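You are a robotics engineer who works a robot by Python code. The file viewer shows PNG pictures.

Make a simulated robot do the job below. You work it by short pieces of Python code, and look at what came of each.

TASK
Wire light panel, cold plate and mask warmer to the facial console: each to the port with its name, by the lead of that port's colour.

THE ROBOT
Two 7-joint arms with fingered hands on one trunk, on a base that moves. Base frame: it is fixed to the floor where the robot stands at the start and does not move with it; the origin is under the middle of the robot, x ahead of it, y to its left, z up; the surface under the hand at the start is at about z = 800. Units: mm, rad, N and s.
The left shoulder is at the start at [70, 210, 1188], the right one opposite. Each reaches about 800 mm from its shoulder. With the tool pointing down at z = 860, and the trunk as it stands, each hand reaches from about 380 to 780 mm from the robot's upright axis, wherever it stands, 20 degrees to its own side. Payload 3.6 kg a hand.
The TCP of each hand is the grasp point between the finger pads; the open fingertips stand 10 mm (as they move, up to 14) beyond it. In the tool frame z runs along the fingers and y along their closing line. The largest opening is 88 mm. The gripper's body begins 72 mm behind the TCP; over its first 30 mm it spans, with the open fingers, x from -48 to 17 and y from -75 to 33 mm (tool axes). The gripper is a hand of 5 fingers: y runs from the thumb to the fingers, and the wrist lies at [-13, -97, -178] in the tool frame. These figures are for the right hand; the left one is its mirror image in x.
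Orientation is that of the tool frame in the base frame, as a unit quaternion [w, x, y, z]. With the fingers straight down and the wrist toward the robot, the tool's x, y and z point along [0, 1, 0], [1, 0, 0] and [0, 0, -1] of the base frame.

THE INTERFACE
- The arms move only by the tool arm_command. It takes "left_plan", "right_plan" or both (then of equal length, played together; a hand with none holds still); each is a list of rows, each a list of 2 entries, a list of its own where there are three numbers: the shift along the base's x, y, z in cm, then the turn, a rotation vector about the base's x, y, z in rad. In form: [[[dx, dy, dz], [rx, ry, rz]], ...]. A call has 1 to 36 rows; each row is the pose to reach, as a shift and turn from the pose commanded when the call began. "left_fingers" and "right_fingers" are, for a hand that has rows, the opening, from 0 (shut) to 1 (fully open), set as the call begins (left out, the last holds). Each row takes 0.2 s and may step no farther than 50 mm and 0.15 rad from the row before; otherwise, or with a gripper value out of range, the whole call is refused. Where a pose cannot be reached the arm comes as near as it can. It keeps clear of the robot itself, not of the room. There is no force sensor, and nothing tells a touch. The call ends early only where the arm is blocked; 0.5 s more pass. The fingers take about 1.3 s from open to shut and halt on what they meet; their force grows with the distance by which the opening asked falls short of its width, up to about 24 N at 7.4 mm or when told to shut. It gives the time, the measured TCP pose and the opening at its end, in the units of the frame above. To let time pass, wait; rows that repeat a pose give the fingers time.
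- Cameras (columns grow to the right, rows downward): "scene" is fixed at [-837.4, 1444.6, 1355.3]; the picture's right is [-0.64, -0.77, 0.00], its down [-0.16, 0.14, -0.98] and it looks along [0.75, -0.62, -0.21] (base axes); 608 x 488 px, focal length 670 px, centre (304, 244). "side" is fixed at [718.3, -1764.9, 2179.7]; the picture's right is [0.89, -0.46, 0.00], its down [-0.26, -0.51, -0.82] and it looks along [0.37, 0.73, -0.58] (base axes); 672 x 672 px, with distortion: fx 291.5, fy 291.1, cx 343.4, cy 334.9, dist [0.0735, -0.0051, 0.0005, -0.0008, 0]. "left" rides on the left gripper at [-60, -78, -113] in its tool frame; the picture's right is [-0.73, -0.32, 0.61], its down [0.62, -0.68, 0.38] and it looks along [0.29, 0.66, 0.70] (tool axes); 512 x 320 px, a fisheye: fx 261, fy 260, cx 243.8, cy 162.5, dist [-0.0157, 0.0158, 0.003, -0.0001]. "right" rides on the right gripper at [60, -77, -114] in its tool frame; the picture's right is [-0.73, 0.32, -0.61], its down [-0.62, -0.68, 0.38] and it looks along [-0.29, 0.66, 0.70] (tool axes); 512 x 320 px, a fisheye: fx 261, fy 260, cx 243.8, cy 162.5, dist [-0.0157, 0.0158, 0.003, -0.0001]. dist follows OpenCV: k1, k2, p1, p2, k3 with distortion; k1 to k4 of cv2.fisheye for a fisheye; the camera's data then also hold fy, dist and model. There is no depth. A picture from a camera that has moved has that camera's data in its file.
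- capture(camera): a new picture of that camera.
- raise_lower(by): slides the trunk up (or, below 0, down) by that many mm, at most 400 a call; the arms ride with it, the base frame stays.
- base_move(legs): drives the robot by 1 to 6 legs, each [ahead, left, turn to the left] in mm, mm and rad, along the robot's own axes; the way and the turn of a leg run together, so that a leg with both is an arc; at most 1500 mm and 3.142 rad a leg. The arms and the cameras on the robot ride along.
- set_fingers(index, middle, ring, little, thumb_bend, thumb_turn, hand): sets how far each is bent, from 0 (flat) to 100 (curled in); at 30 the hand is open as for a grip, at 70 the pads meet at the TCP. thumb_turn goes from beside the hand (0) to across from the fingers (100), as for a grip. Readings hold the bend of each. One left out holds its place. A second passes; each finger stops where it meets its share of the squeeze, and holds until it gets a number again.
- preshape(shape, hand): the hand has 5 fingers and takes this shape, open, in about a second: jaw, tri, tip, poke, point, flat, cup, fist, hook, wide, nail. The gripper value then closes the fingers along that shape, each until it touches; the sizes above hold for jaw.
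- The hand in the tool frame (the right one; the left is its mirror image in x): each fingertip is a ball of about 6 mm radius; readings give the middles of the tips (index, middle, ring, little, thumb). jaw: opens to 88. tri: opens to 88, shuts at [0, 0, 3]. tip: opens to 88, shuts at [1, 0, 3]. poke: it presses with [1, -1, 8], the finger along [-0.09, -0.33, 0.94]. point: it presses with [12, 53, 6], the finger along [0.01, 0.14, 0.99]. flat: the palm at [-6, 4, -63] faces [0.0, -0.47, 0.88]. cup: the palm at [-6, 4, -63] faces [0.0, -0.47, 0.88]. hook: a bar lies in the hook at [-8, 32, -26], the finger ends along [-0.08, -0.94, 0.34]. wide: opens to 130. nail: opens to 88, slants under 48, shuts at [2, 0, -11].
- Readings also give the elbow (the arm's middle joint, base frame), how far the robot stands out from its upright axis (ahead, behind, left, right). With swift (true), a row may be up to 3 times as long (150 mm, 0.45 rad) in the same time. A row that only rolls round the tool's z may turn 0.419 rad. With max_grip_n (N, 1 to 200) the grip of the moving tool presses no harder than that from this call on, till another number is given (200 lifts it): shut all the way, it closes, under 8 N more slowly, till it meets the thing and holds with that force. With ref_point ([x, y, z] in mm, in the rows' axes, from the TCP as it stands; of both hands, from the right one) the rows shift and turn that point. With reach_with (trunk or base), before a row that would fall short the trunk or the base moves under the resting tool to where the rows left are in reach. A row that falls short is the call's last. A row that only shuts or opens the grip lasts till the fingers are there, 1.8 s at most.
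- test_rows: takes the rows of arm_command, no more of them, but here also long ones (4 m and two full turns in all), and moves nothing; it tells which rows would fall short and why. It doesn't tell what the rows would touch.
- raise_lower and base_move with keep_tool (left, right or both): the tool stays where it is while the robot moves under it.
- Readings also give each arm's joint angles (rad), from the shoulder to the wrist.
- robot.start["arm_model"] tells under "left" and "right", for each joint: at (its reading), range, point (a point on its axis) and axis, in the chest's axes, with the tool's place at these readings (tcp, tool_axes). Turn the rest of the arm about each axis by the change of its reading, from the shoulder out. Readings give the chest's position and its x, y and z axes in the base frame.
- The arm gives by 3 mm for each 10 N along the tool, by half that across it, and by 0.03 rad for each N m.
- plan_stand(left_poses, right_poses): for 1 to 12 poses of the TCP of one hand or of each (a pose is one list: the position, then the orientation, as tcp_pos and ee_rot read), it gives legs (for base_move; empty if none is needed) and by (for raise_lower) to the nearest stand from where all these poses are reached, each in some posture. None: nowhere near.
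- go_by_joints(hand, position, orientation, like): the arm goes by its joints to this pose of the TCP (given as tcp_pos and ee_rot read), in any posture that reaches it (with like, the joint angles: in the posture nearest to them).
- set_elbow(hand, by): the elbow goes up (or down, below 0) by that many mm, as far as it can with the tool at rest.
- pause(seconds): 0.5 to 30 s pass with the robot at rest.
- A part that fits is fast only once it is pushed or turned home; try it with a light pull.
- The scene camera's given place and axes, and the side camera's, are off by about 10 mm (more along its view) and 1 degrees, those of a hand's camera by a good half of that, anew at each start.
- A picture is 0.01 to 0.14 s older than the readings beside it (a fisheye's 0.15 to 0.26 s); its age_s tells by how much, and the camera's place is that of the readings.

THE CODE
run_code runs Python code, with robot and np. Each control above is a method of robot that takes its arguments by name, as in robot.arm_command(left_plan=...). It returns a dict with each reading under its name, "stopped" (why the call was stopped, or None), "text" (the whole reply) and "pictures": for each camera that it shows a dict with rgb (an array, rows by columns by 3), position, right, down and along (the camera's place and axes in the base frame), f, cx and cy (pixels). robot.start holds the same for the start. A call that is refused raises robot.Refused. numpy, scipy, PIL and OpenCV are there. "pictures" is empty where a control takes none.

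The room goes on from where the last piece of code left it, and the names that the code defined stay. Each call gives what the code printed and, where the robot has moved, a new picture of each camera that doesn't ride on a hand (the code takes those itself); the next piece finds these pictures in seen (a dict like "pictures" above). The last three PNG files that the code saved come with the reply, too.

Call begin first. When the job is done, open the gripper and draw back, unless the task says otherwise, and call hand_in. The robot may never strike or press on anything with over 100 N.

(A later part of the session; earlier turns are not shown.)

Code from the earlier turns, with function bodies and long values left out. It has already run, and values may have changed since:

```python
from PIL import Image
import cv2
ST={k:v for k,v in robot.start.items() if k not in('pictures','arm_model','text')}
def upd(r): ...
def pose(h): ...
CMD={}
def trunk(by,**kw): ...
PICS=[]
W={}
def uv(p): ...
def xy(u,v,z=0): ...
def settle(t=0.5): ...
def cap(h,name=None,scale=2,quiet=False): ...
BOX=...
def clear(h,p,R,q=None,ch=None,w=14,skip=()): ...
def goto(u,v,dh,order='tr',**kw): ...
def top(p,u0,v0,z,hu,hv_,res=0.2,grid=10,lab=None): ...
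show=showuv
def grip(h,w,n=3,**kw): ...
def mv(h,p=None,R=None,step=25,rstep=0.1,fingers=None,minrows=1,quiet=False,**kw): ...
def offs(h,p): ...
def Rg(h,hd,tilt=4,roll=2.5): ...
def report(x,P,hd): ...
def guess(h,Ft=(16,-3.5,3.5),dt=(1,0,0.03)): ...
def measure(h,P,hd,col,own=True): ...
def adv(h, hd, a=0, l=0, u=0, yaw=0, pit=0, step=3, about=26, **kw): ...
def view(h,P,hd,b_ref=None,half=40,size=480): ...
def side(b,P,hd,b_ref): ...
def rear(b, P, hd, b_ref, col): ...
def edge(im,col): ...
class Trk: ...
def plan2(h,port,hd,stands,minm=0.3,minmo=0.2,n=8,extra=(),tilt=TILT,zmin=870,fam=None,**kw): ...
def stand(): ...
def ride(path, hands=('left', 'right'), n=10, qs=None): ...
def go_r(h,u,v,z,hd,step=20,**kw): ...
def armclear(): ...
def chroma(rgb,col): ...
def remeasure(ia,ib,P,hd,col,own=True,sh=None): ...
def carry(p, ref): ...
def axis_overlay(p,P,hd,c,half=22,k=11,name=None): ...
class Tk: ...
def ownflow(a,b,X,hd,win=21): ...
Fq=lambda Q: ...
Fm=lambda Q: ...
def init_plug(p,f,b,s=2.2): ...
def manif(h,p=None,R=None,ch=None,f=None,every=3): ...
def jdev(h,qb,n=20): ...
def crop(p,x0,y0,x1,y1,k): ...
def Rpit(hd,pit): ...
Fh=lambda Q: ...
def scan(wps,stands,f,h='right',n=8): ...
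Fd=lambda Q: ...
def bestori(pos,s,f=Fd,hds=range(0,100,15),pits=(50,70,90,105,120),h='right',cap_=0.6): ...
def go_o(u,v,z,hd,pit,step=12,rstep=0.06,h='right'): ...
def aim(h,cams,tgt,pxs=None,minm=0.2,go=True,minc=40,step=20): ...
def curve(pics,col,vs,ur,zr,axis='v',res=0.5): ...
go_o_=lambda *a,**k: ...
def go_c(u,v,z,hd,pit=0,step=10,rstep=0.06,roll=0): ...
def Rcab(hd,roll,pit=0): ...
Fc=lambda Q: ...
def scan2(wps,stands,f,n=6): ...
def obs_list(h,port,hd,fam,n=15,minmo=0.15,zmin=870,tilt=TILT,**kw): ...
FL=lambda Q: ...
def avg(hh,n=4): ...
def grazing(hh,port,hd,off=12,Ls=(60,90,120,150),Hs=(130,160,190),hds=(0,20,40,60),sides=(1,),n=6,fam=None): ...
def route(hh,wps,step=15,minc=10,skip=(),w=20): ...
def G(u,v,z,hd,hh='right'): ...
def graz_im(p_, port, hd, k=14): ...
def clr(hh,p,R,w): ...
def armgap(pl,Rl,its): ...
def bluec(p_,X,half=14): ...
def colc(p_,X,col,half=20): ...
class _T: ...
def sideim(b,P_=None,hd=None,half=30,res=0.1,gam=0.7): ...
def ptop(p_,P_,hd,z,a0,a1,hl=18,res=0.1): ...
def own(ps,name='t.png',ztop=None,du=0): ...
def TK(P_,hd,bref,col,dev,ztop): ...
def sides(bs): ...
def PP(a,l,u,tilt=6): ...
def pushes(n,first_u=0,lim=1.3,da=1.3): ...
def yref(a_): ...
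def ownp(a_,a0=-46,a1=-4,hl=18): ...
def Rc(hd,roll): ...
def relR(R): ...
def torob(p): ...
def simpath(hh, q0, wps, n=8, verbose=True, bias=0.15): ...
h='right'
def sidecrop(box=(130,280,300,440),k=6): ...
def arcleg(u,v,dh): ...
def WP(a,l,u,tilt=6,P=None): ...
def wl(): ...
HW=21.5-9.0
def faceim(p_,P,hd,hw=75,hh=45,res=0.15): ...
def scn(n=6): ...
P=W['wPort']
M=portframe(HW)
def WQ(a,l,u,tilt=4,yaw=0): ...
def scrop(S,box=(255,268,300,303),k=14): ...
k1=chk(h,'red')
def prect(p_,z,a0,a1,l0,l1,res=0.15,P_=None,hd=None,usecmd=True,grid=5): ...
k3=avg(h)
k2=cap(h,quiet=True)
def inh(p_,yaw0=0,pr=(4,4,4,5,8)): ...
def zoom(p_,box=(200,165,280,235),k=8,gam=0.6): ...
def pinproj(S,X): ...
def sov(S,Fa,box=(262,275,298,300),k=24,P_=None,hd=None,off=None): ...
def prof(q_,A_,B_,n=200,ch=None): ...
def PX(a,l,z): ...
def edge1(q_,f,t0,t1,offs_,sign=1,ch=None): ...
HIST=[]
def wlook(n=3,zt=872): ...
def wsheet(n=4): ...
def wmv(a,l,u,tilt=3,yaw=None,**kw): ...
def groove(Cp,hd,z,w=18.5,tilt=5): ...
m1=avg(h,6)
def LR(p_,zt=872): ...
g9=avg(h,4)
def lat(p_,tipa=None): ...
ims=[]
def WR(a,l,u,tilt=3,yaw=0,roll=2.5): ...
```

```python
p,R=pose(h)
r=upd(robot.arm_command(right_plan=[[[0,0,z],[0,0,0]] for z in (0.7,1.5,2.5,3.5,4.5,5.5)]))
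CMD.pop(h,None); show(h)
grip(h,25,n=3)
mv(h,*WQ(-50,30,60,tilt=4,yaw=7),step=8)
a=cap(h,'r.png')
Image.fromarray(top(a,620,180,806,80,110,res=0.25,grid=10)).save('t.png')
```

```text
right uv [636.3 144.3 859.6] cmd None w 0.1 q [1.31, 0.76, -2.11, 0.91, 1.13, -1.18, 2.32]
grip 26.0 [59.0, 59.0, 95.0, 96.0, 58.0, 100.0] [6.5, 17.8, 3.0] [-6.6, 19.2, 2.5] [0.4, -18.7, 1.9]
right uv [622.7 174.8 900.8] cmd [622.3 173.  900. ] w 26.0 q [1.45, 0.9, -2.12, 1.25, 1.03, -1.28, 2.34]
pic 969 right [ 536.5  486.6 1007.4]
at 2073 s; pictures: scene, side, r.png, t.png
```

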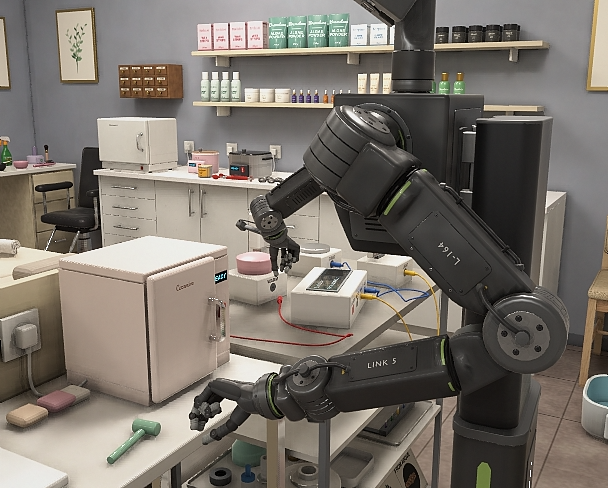

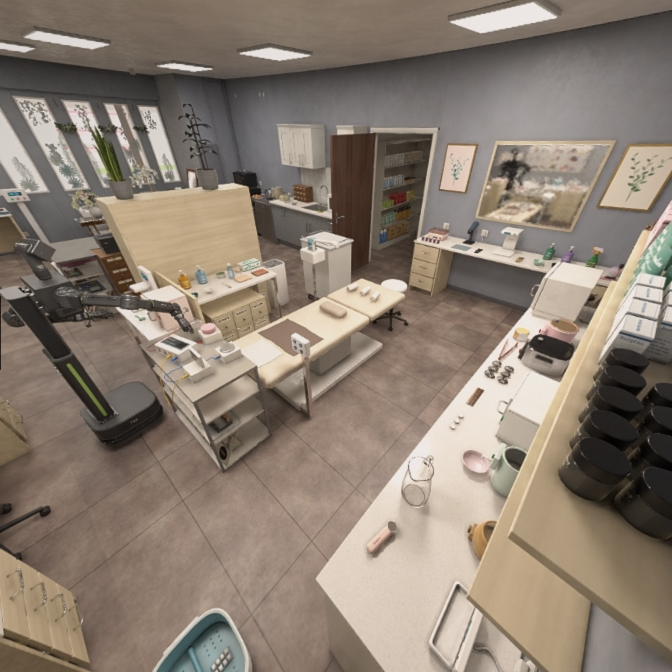

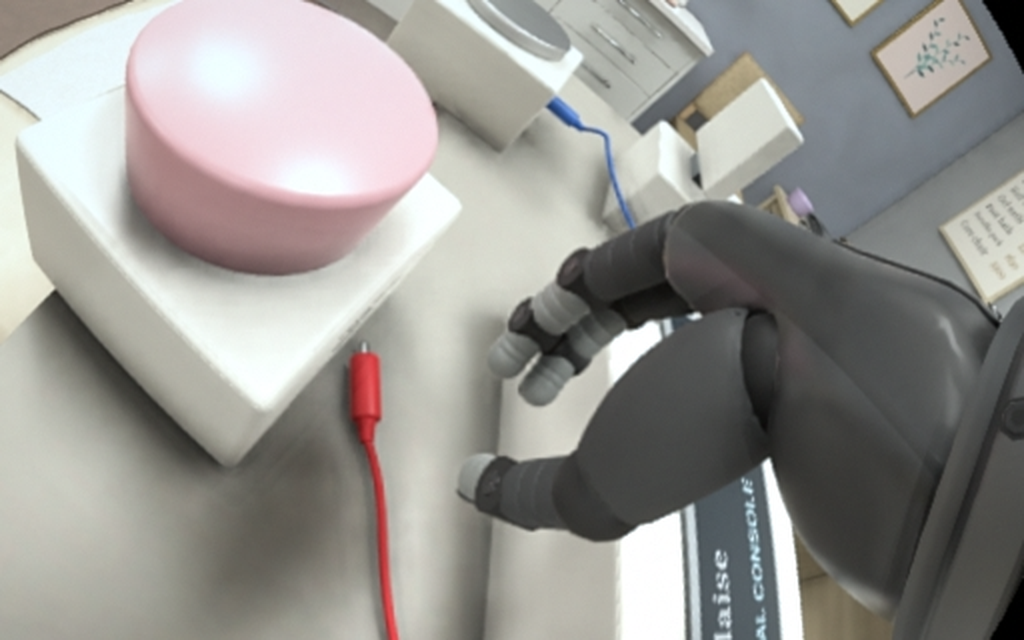

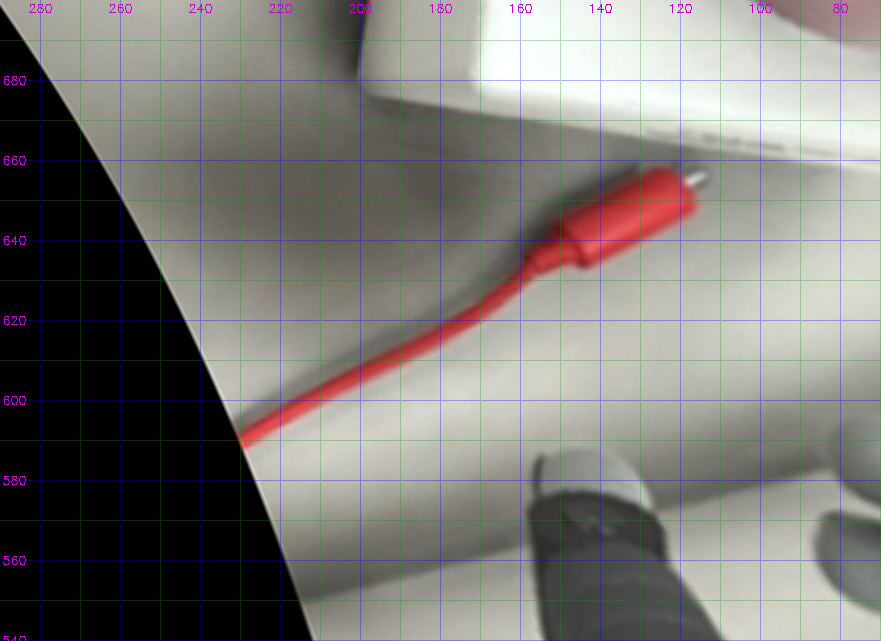

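```python
route(h,[G(600,250,940,35),G(570,330,960,65)],step=15)
a=cap(h,'r.png')
Image.fromarray(top(a,620,350,804,160,160,res=0.5,grid=20)).save('t.png')
r=upd(robot.preshape(shape='nail',hand=h)); print(ST['right_shape'],ST['right_width'],ST['right_bend'],ST['right_fingertips'])
ns=[]
for w in (40,23,13,4):
    grip(h,w,n=4); ns.append(cap(h,quiet=True)); print(ST['right_fingertips'])
Image.fromarray(np.vstack([np.hstack([zoom(x,(200,110,400,280),3,0.7) for x in ns[i:i+2]]) for i in (0,2)])).save('s.png')
```

```text
route (42.0, 'console', 8, array([620., 183., 905.])) other 490 every row is in reach
right uv [568.3 329.5 961. ] cmd [570. 330. 960.] w 26.0 q [1.68, 1.06, -2.23, 2.03, 0.66, -1.31, 2.19]
pic 970 right [ 355.1  598.2 1067.3]
nail 79.3 [32.0, 91.0, 95.0, 96.0, 34.0, 98.0] [[0.3, 45.9, 3.1], [-8.2, -3.0, -37.3], [-20.6, -5.3, -47.3], [-29.6, -6.6, -52.5], [-0.1, -50.0, -0.1]]
grip 40.7 [59.0, 93.0, 95.0, 96.0, 39.0, 100.0] [1.1, 25.5, -9.4] [-6.3, -3.2, -39.8] [1.4, -26.2, -11.9]
[[1.1, 25.5, -9.4], [-6.3, -3.2, -39.8], [-20.6, -5.3, -47.3], [-29.6, -6.6, -52.5], [1.4, -26.2, -11.9]]
grip 23.4 [70.0, 93.0, 95.0, 96.0, 50.0, 100.0] [2.2, 18.1, -11.0] [-6.9, -3.6, -38.8] [0.4, -18.1, -11.6]
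[[2.2, 18.1, -11.0], [-6.9, -3.6, -38.8], [-21.3, -6.4, -45.9], [-30.4, -7.2, -50.5], [0.4, -18.1, -11.6]]
grip 12.7 [72.0, 93.0, 95.0, 96.0, 50.0, 100.0] [1.9, 13.1, -9.9] [-6.7, -3.1, -40.7] [2.4, -13.4, -11.2]
[[1.9, 13.1, -9.9], [-6.7, -3.1, -40.7], [-21.3, -6.4, -45.9], [-30.9, -6.6, -51.7], [2.4, -13.4, -11.2]]
grip 4.9 [74.0, 93.0, 95.0, 96.0, 50.0, 100.0] [2.6, 8.1, -11.3] [-6.7, -3.1, -40.7] [2.4, -9.1, -12.9]
[[2.6, 8.1, -11.3], [-6.7, -3.1, -40.7], [-21.3, -6.4, -45.9], [-29.7, -6.6, -52.3], [2.4, -9.1, -12.9]]
at 2085 s; pictures: scene, side, r.png, t.png, s.png
```

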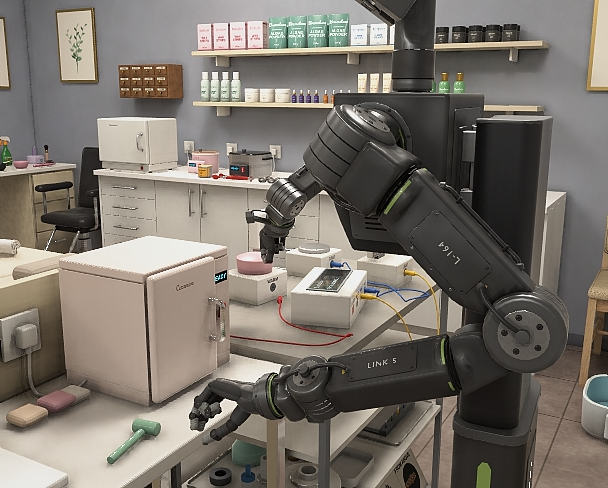

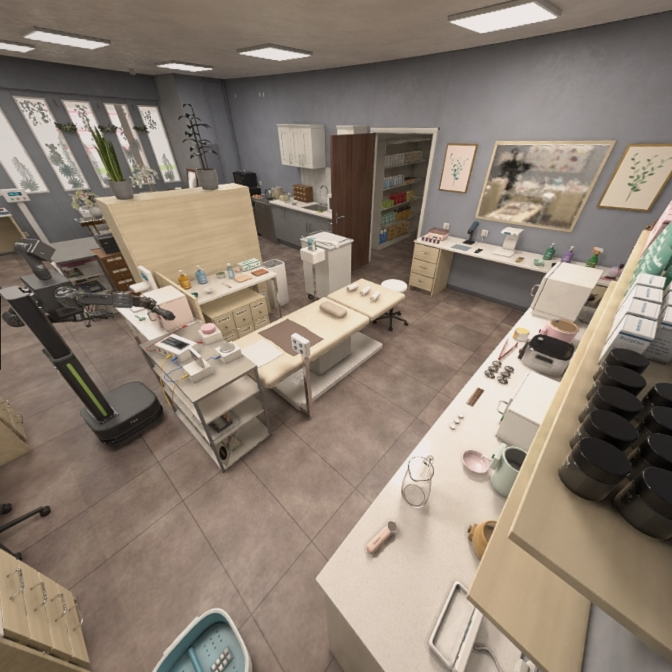

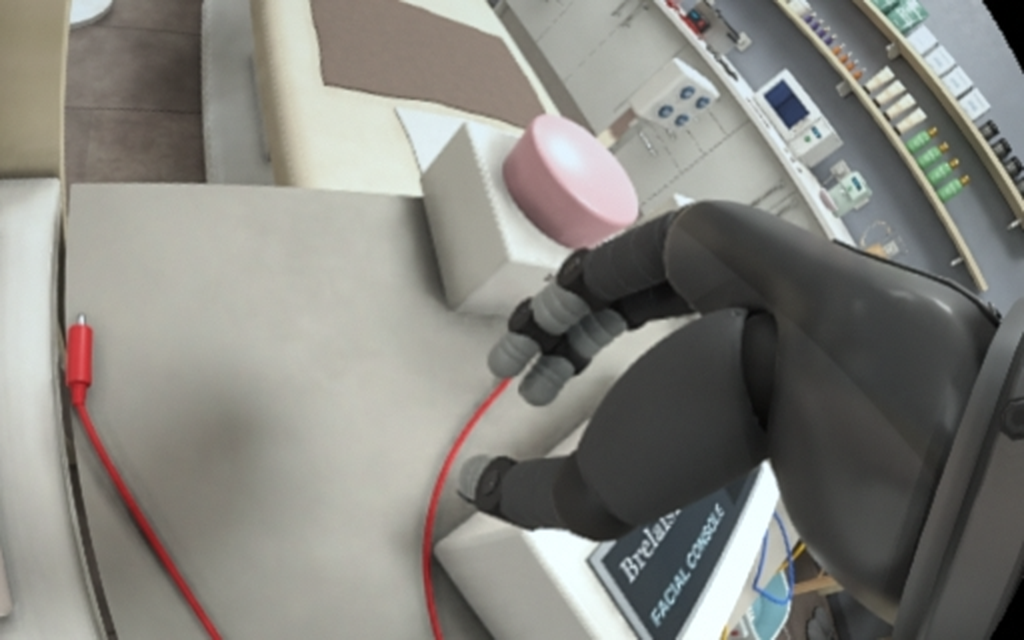

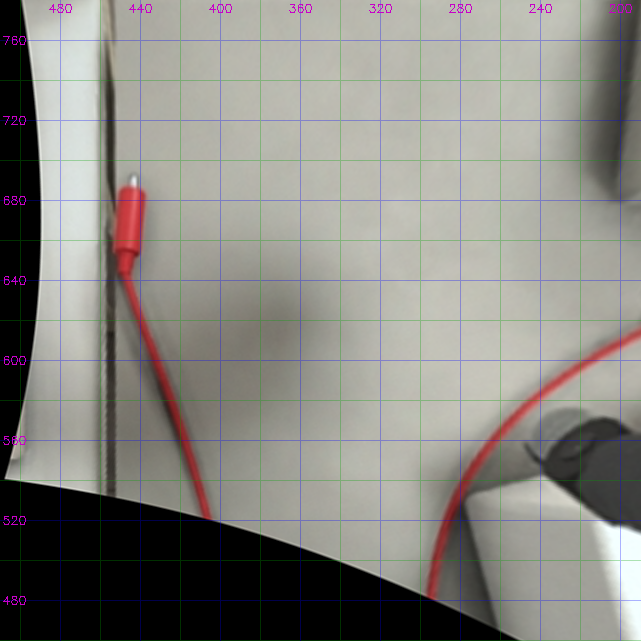

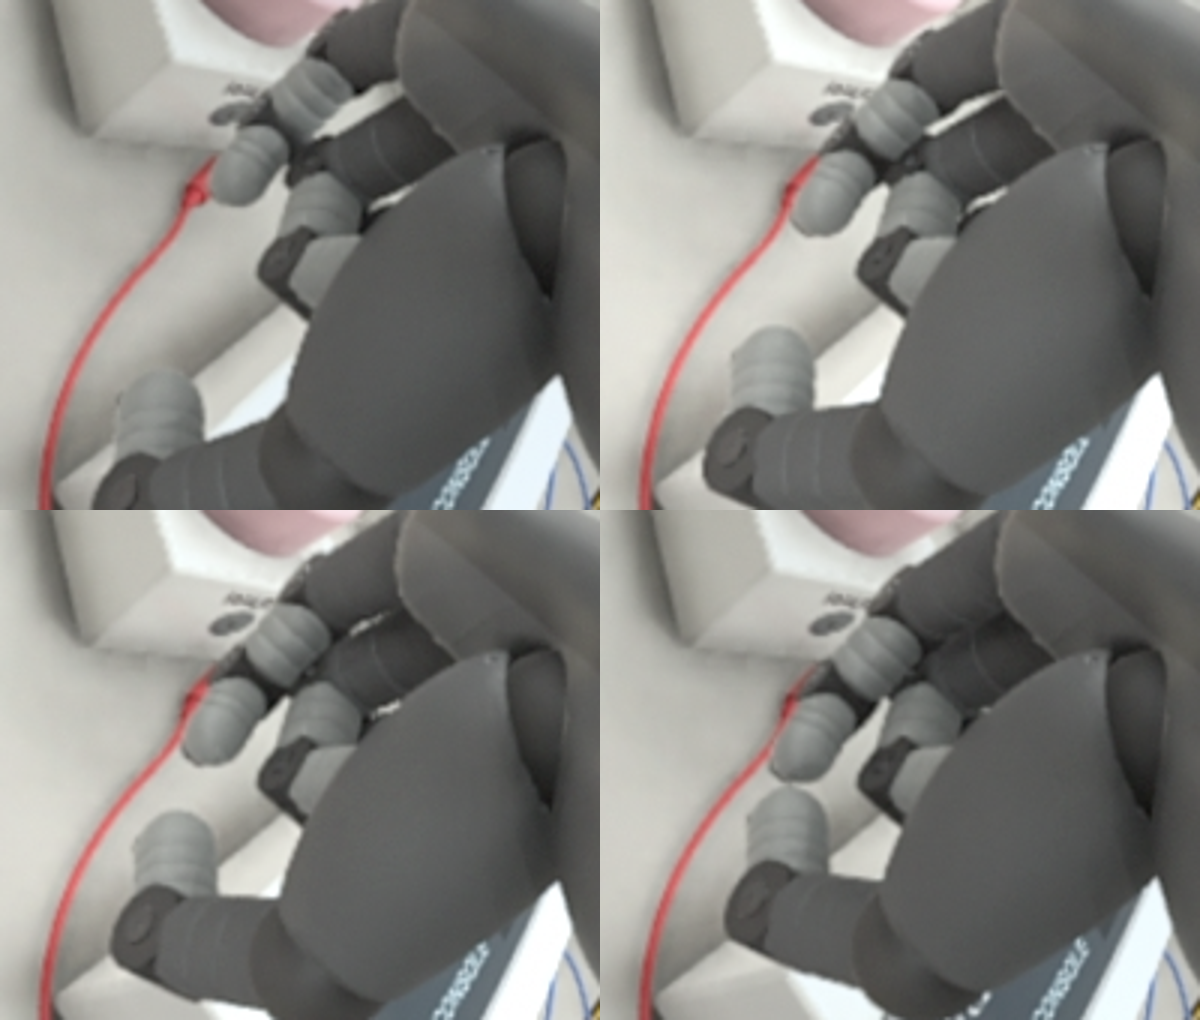

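```python
r=upd(robot.preshape(shape='tri',hand=h)); grip(h,18,n=4)
go_c(560,310,990,75,step=15)
trunk(115,keep_tool='right')
goto(-47,700,0,keep_tool='right'); show(h)
route(h,[(xy(470,340,980),Rcab(92,0)),(xy(385,325,900),Rcab(95,0))],step=15)
a1=cap(h,'r.png')
Image.fromarray(top(a1,400,335,802,90,110,res=0.25,grid=10)).save('t.png')
```

```text
grip 19.0 [62.0, 62.0, 95.0, 96.0, 61.0, 100.0] [7.0, 15.1, 3.3] [-8.1, 15.1, 3.1] [0.1, -15.8, 2.9]
right uv [561.4 310.  990.8] cmd [560. 310. 990.] w 18.1 q [1.8, 1.19, -2.23, 2.08, 0.73, -1.24, 1.86]
trunk None [-170.5, 610.7, 1394.6]
base None [-301.2, 632.0, 0.379]
 at uv [-48.6 698.4] dh 0.21510043545820068
right uv [561.4 308.7 988.6] cmd None w 18.1 q [1.48, 0.76, -2.25, 1.22, 0.89, -0.71, 1.71]
route (52.0, 'console', 23, array([385., 325., 900.])) other 487 every row is in reach
right uv [384.2 328.  899.9] cmd [385. 325. 900.] w 18.1 q [1.1, 1.12, -2.11, 1.7, 0.04, -0.7, 2.01]
pic 975 right [ 152.5  498.1 1006.5]
at 2100 s; pictures: scene, side, r.png, t.png
```

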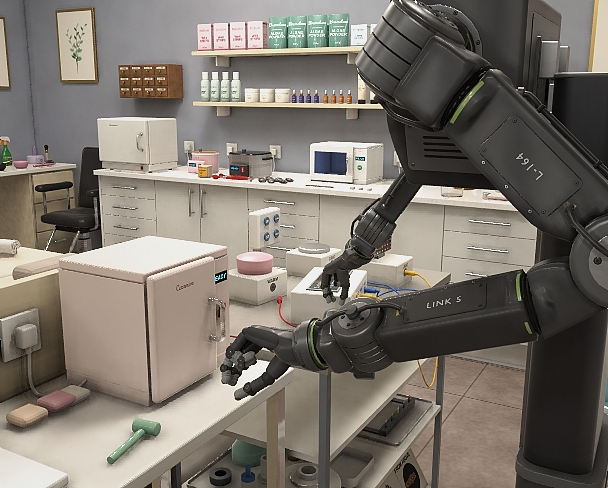

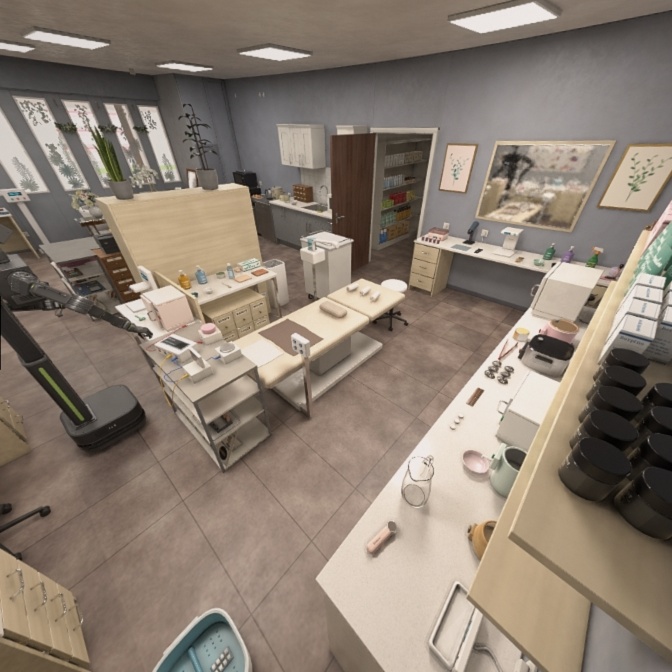

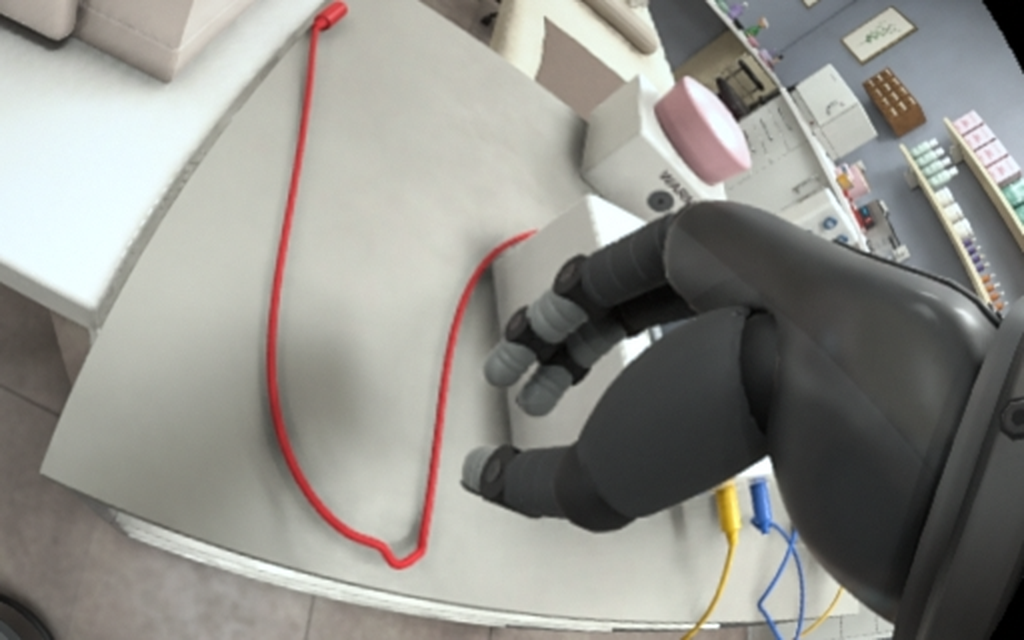

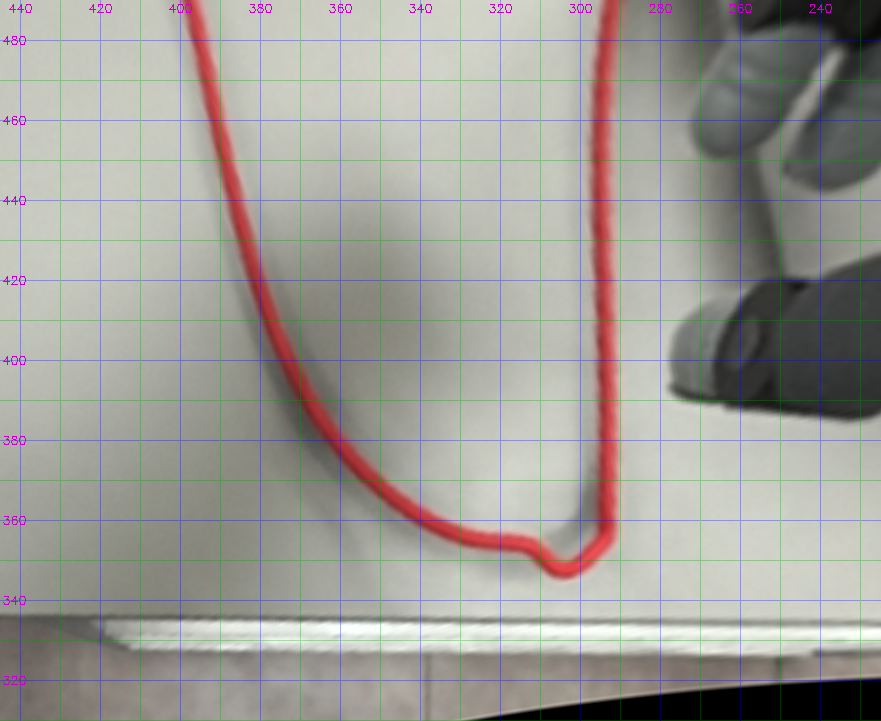

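```python
import inspect
h='right'
show(h)
p=cap(h,'r.png',2);s=cap('scene','scene.png',1.5);sd=cap('side','side.png',1.3)
```

```text
right uv [384.2 328.  899.9] cmd [385. 325. 900.] w 18.1 q [1.1, 1.12, -2.11, 1.7, 0.04, -0.7, 2.01]
pic 976 right [ 152.5  498.1 1006.5]
pic 977 scene [-837.4 1444.6 1355.3]
pic 978 side [  718.3 -1764.9  2179.7]
at 2100 s; pictures: r.png, scene.png, side.png
```

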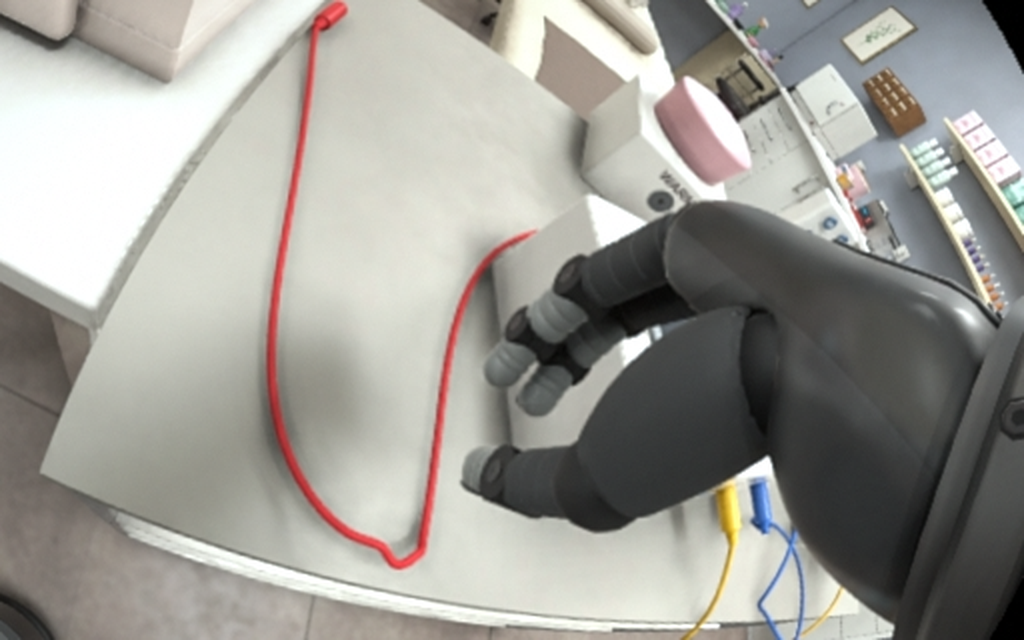

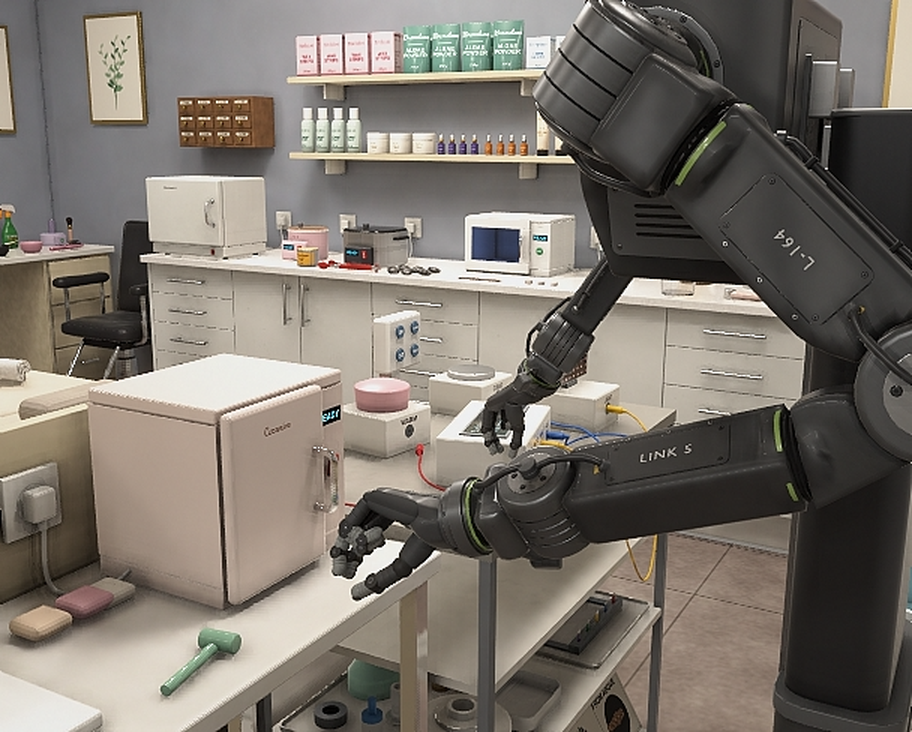

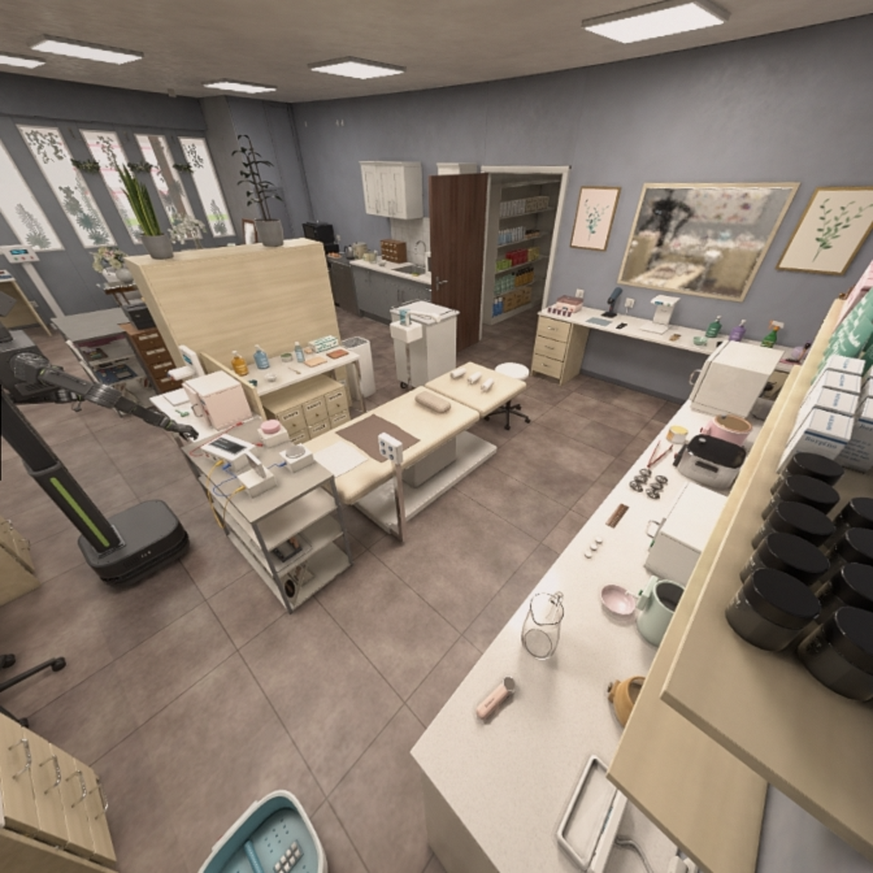

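```python
print({k:(uv(v) if isinstance(v,np.ndarray) and v.shape==(3,) else v) for k,v in W.items()})
print(BOX)
for p in PICS:
    st=p.get('st')
    if not st or p.get('hand') is None: continue
    for hh in('left','right'):
        t=uv(np.array(st[hh+'_tcp_pos'])) if hh+'_tcp_pos' in st else None
        if t is not None and t[0]>660 and -20<t[1]<220 and t[2]<1000 and p['hand']==hh: print(p['id'],hh,np.round(t),st[hh+'_width'],st[hh+'_bend'])
```

```text
{'cRed': array([395.3, 205. , 841.1]), 'cGrey': array([409.7, 148.8, 840.8]), 'cYel': array([424. ,  92.5, 840. ]), 'cBlue': array([438.2,  36.1, 840. ]), 'wPort': array([667. , 135.5, 840. ]), 'coPort': array([ 640., -176.,  840.]), 'lPort': array([ 408.3, -194.3,  839.7]), 'consBLt': array([528.6, 280.9, 884.5]), 'consBRt': array([591.5,  40. , 884.7]), 'consFRt': array([449.3,   4.4, 884.4]), 'consFLt': array([385.2, 243.9, 882. ]), 'consFLb': array([393.6, 245.9, 797.3]), 'consFRb': array([451.9,   1. , 804.1]), 'warmFLb': array([653.2, 166.8, 808.2]), 'warmFRb': array([653.5,  36.2, 803.4]), 'warmBLt': array([769.1, 165.4, 880.9]), 'warmFLt': array([651.4, 163.3, 870.2]), 'warmFRt': array([650.7,  36.8, 872.7]), 'coldFLb': array([614.8, -96.8, 813.6]), 'coldBLt': array([ 746.2, -114.1,  870.4]), 'coldBRt': array([ 732.3, -244.5,  876.6]), 'coldFLt': array([ 616.4, -106.8,  872.2]), 'lightFLb': array([ 451.9, -134.5,  808.4]), 'lightFLt': array([ 451.7, -140. ,  873.3]), 'lightFRt': array([ 450.4, -267.3,  871.1]), 'lightFRb': array([ 452.4, -267.8,  801.7]), 'lightBRt': array([ 574.1, -272.3,  879.6]), 'panTR': array([ 525.3, -274.3,  980.4]), 'panTL': array([ 525.2, -137. ,  983. ]), 'red1': array([ 361.1, -305.8,  808.1]), 'red2': array([ 364.3, -346.4,  806.9]), 'cartBR': array([ 785.7, -410.6,  799.4])}
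{'table': [558, 24, 224, 426, 800, 0], 'console': [494, 141, 75, 125, 885, 14.3], 'warm': [731, 125.3, 65, 65, 872, -9.0], 'pot': [731, 125.3, 50, 50, 920, 0], 'cold': [704.5, -178, 65, 65, 872, -2.8], 'light': [473.3, -195.7, 65, 65, 872, -1.3], 'panel': [494.5, -196.5, 9.5, 70, 980, -1.3], 'cabinet': [700, 690, 170, 195, 1050, 0], 'ltable': [638, 1010, 220, 546, 780, 0], 'handle': [520, 595, 25, 20, 965, 0], 'plate': [704.5, -178, 48, 48, 887, 0]}
34 right [713.   6. 849.] 82.2 [30.0, 30.0, 95.0, 96.0, 35.0, 97.0]
35 right [711.  16. 846.] 82.2 [30.0, 30.0, 95.0, 96.0, 35.0, 97.0]
36 right [713.  23. 846.] 81.6 [30.0, 30.0, 95.0, 96.0, 36.0, 98.0]
37 right [712.  25. 846.] 78.0 [30.0, 30.0, 95.0, 96.0, 38.0, 98.0]
38 right [713.  10. 845.] 80.0 [31.0, 30.0, 95.0, 96.0, 35.0, 97.0]
58 right [675.   9. 839.] 28.3 [32.0, 69.0, 95.0, 96.0, 66.0, 100.0]
59 right [675.   9. 839.] 5.1 [68.0, 68.0, 95.0, 96.0, 67.0, 100.0]
60 right [672.  20. 839.] 5.2 [68.0, 68.0, 95.0, 96.0, 67.0, 100.0]
61 right [673.  21. 840.] 5.0 [69.0, 68.0, 95.0, 96.0, 67.0, 100.0]
62 right [672.  24. 841.] 5.2 [70.0, 68.0, 95.0, 96.0, 67.0, 100.0]
63 right [672.  25. 839.] 5.1 [69.0, 68.0, 95.0, 96.0, 67.0, 100.0]
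64 right [671.  28. 840.] 5.7 [68.0, 68.0, 95.0, 96.0, 67.0, 100.0]
65 right [671.  35. 840.] 5.1 [67.0, 68.0, 95.0, 96.0, 67.0, 100.0]
66 right [672.  42. 841.] 5.5 [68.0, 68.0, 95.0, 96.0, 67.0, 100.0]
67 right [670.  50. 840.] 5.1 [68.0, 68.0, 95.0, 96.0, 67.0, 100.0]
68 right [671.  56. 840.] 5.1 [67.0, 68.0, 95.0, 96.0, 67.0, 100.0]
69 right [722. -14. 856.] 31.4 [55.0, 55.0, 95.0, 96.0, 55.0, 100.0]
70 right [722. -14. 856.] 31.4 [55.0, 55.0, 95.0, 96.0, 55.0, 100.0]
71 right [723.  -9. 855.] 31.4 [55.0, 55.0, 95.0, 96.0, 55.0, 100.0]
72 right [721. -14. 825.] 31.4 [55.0, 55.0, 95.0, 96.0, 55.0, 100.0]
73 right [721. -14. 814.] 31.4 [55.0, 56.0, 95.0, 96.0, 55.0, 100.0]
74 right [721. -12. 813.] 31.8 [55.0, 56.0, 95.0, 96.0, 55.0, 100.0]
75 right [722. -14. 811.] 4.8 [69.0, 70.0, 100.0, 100.0, 63.0, 100.0]
76 right [721. -14. 832.] 4.7 [69.0, 70.0, 100.0, 100.0, 63.0, 100.0]
77 right [711. -12. 919.] 4.7 [69.0, 70.0, 100.0, 100.0, 63.0, 100.0]
at 2100 s; pictures: none, as the robot has not moved
```

```python
ims=[cv2.resize(PICS[i]['rgb'],None,fx=1.2,fy=1.2) for i in (34,37,58,68)]
Image.fromarray(np.vstack([np.hstack(ims[:2]),np.hstack(ims[2:])])).save('old.png')
```

```text
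at 2100 s; pictures: old.png
```

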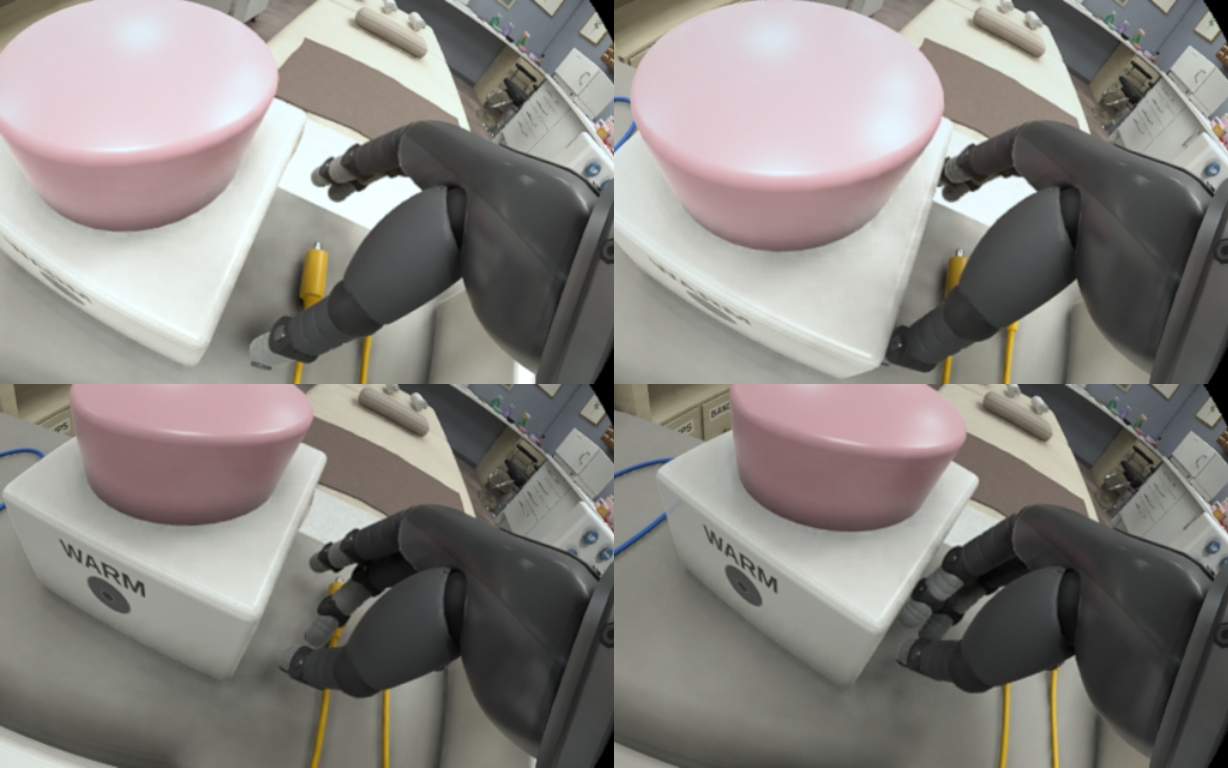

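```python
p=cap(h,quiet=True)
Image.fromarray(top(p,380,330,802,70,90,res=0.2)).save('t.png')
```

```text
at 2100 s; pictures: t.png
```

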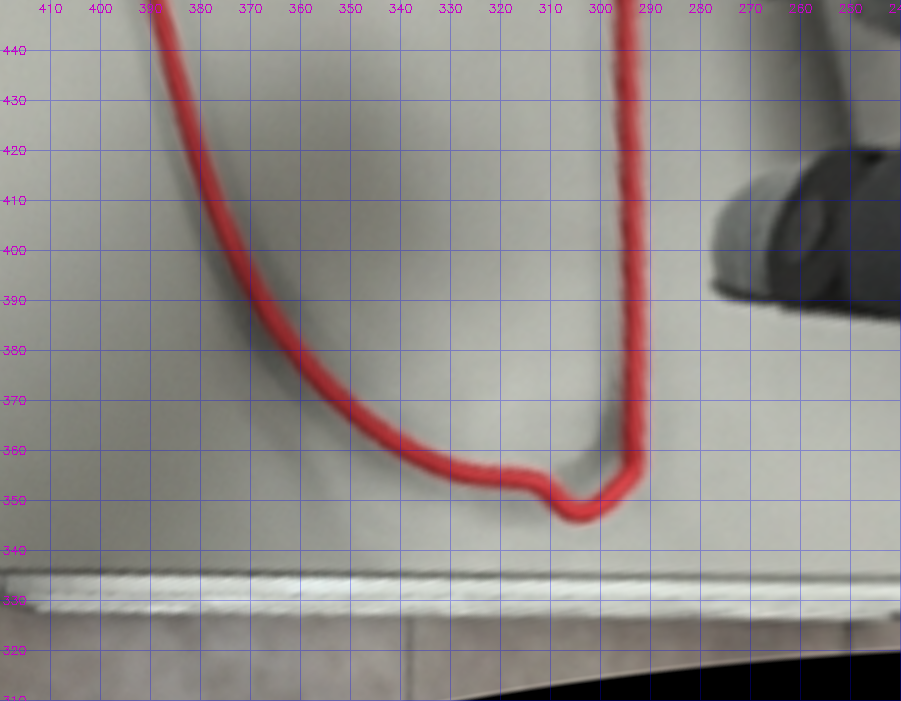

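```python
Rh=Rg(h,105,tilt=0,roll=0)
route(h,[(xy(357,315,860),Rh),(xy(357,315,822),Rh)],step=10,minc=5,skip=('table',))
settle();p=cap(h,'r.png',2,quiet=True)
print(ST['right_fingertips'])
Image.fromarray(top(p,370,315,802,40,50,res=0.15)).save('t.png')
```

```text
route (26.0, 'console', 23, array([357., 315., 822.])) other 488 every row is in reach
right uv [357.3 315.8 822.5] cmd [357. 315. 822.] w 18.1 q [0.86, 1.01, -2.05, 1.41, -0.38, -0.49, 2.27]
[[7.0, 15.1, 3.3], [-8.1, 15.1, 3.1], [-20.2, -5.6, -47.3], [-29.7, -6.6, -52.3], [-0.1, -15.9, 3.3]]
at 2103 s; pictures: scene, side, r.png, t.png
```

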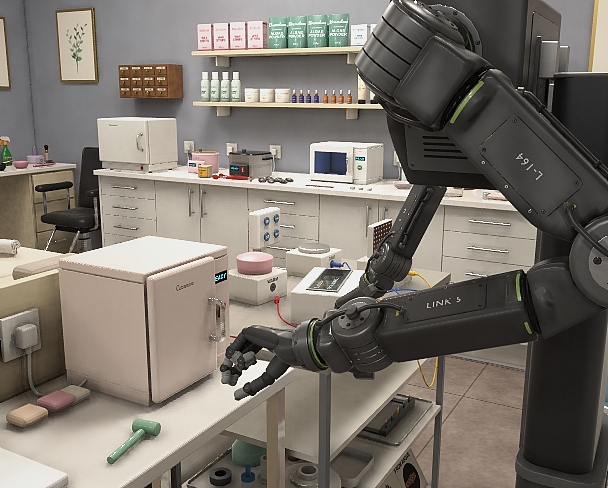

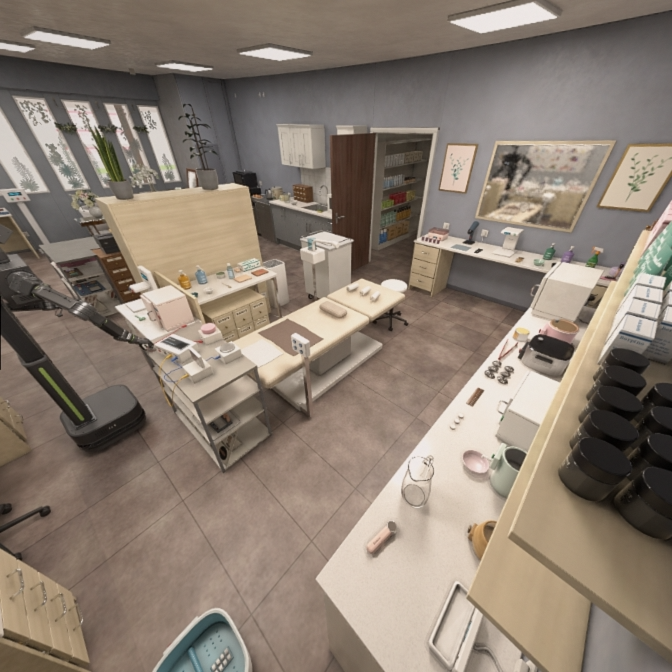

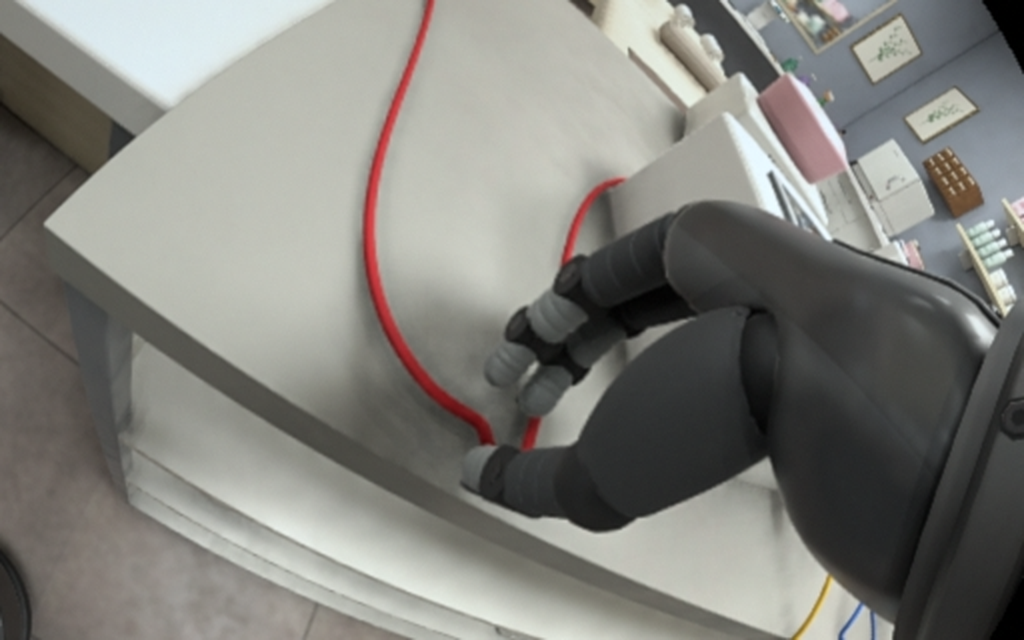

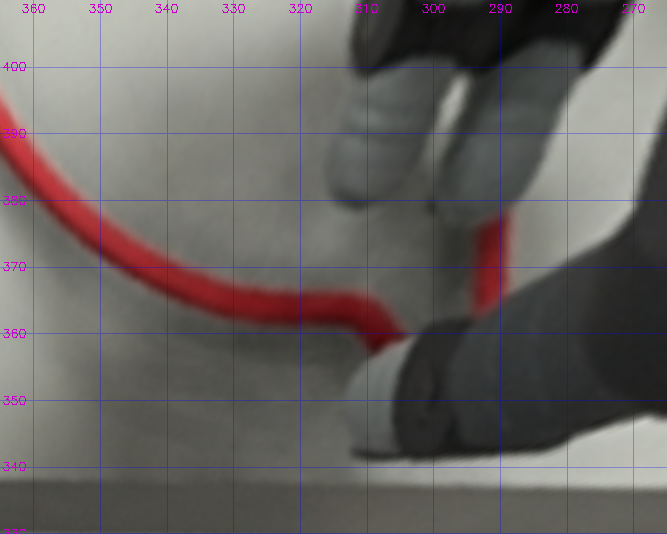

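```python
mv(h,xy(355,320,812),Rh,step=4)
settle();p2=cap(h,'r.png',2,quiet=True)
Image.fromarray(np.hstack([top(p2,370,320,z_,40,40,res=0.15) for z_ in(802,815)])).save('t.png')
```

```text
right uv [355.  322.7 814.7] cmd [355. 320. 812.] w 18.1 q [0.83, 0.98, -2.04, 1.39, -0.39, -0.51, 2.28]
at 2105 s; pictures: scene, side, r.png, t.png
```

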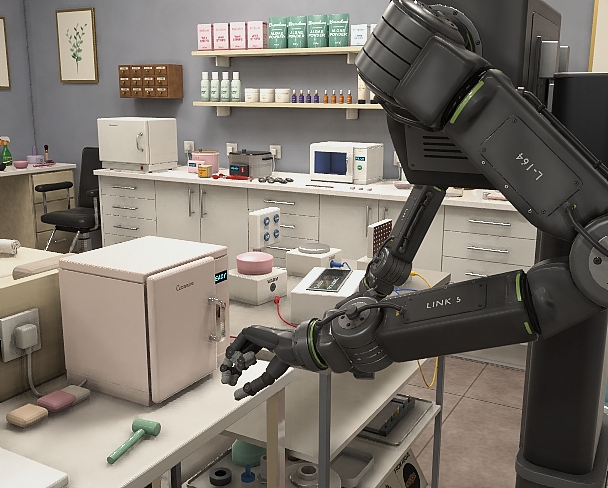

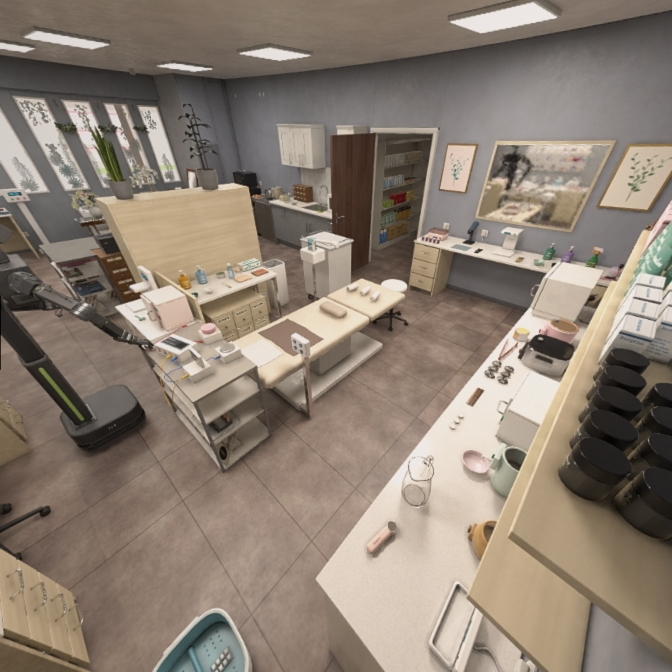

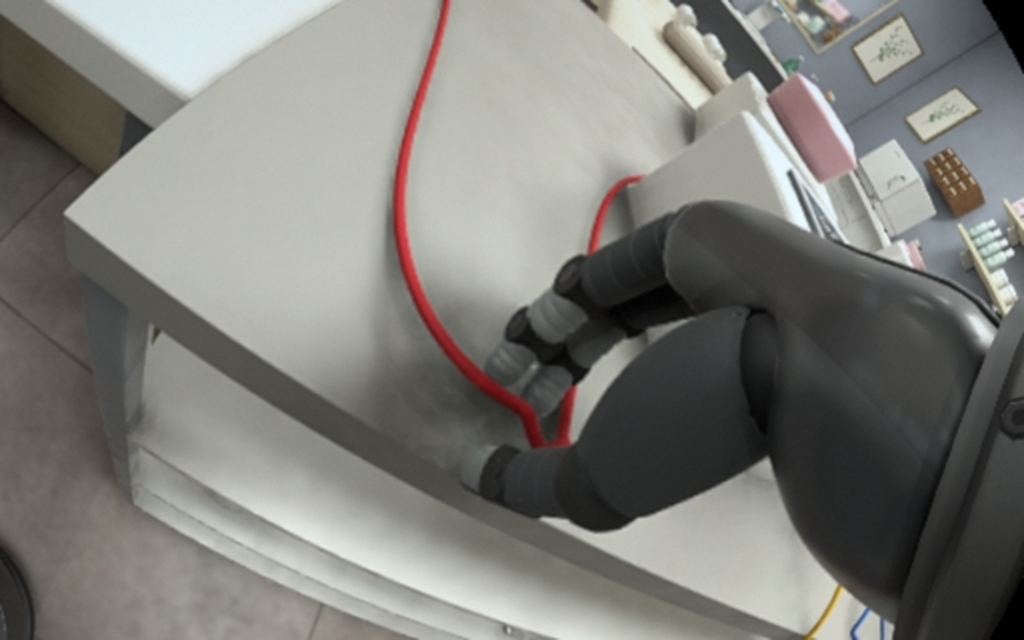

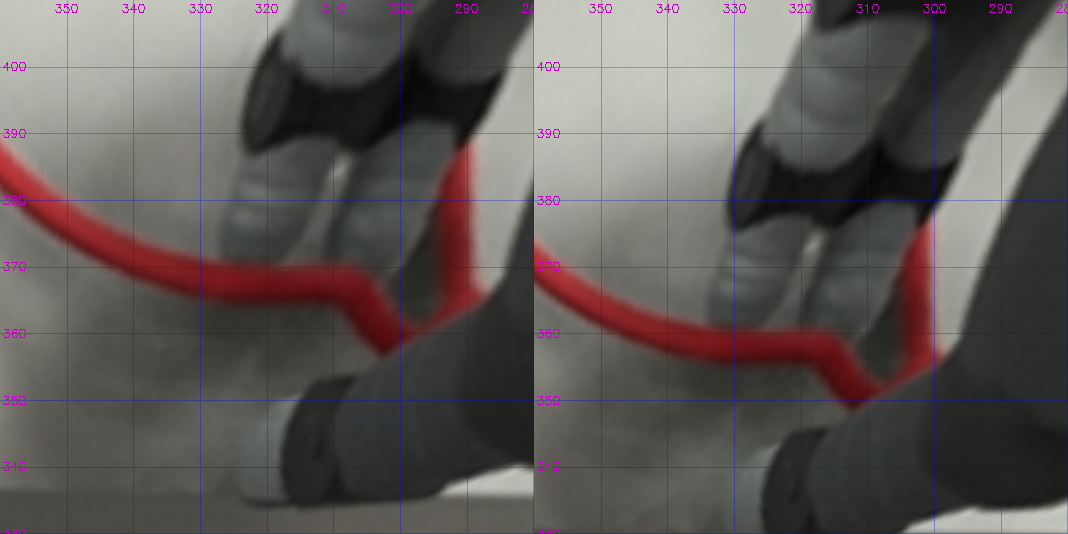

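```python
mv(h,xy(353,320,811.5),Rh,step=2)
grip(h,0,n=8,max_grip_n=12)
p=cap(h,quiet=True)
mv(h,xy(355,322,850),Rh,step=6)
settle();p2=cap(h,quiet=True)
Image.fromarray(np.vstack([cv2.resize(q_['rgb'],None,fx=1.8,fy=1.8) for q_ in(p,p2)])).save('r.png')
```

```text
right uv [352.5 322.1 813.9] cmd [353.  320.  811.5] w 18.1 q [0.82, 0.99, -2.04, 1.39, -0.39, -0.51, 2.28]
grip 0.0 [70.0, 73.0, 100.0, 100.0, 70.0, 100.0] [7.7, 2.6, 2.9] [-8.2, -1.2, 1.4] [1.2, 2.2, 1.2]
right uv [356.  324.1 851.1] cmd [355. 322. 850.] w 0.0 q [0.93, 1.08, -2.07, 1.56, -0.27, -0.55, 2.14]
at 2110 s; pictures: scene, side, r.png
```

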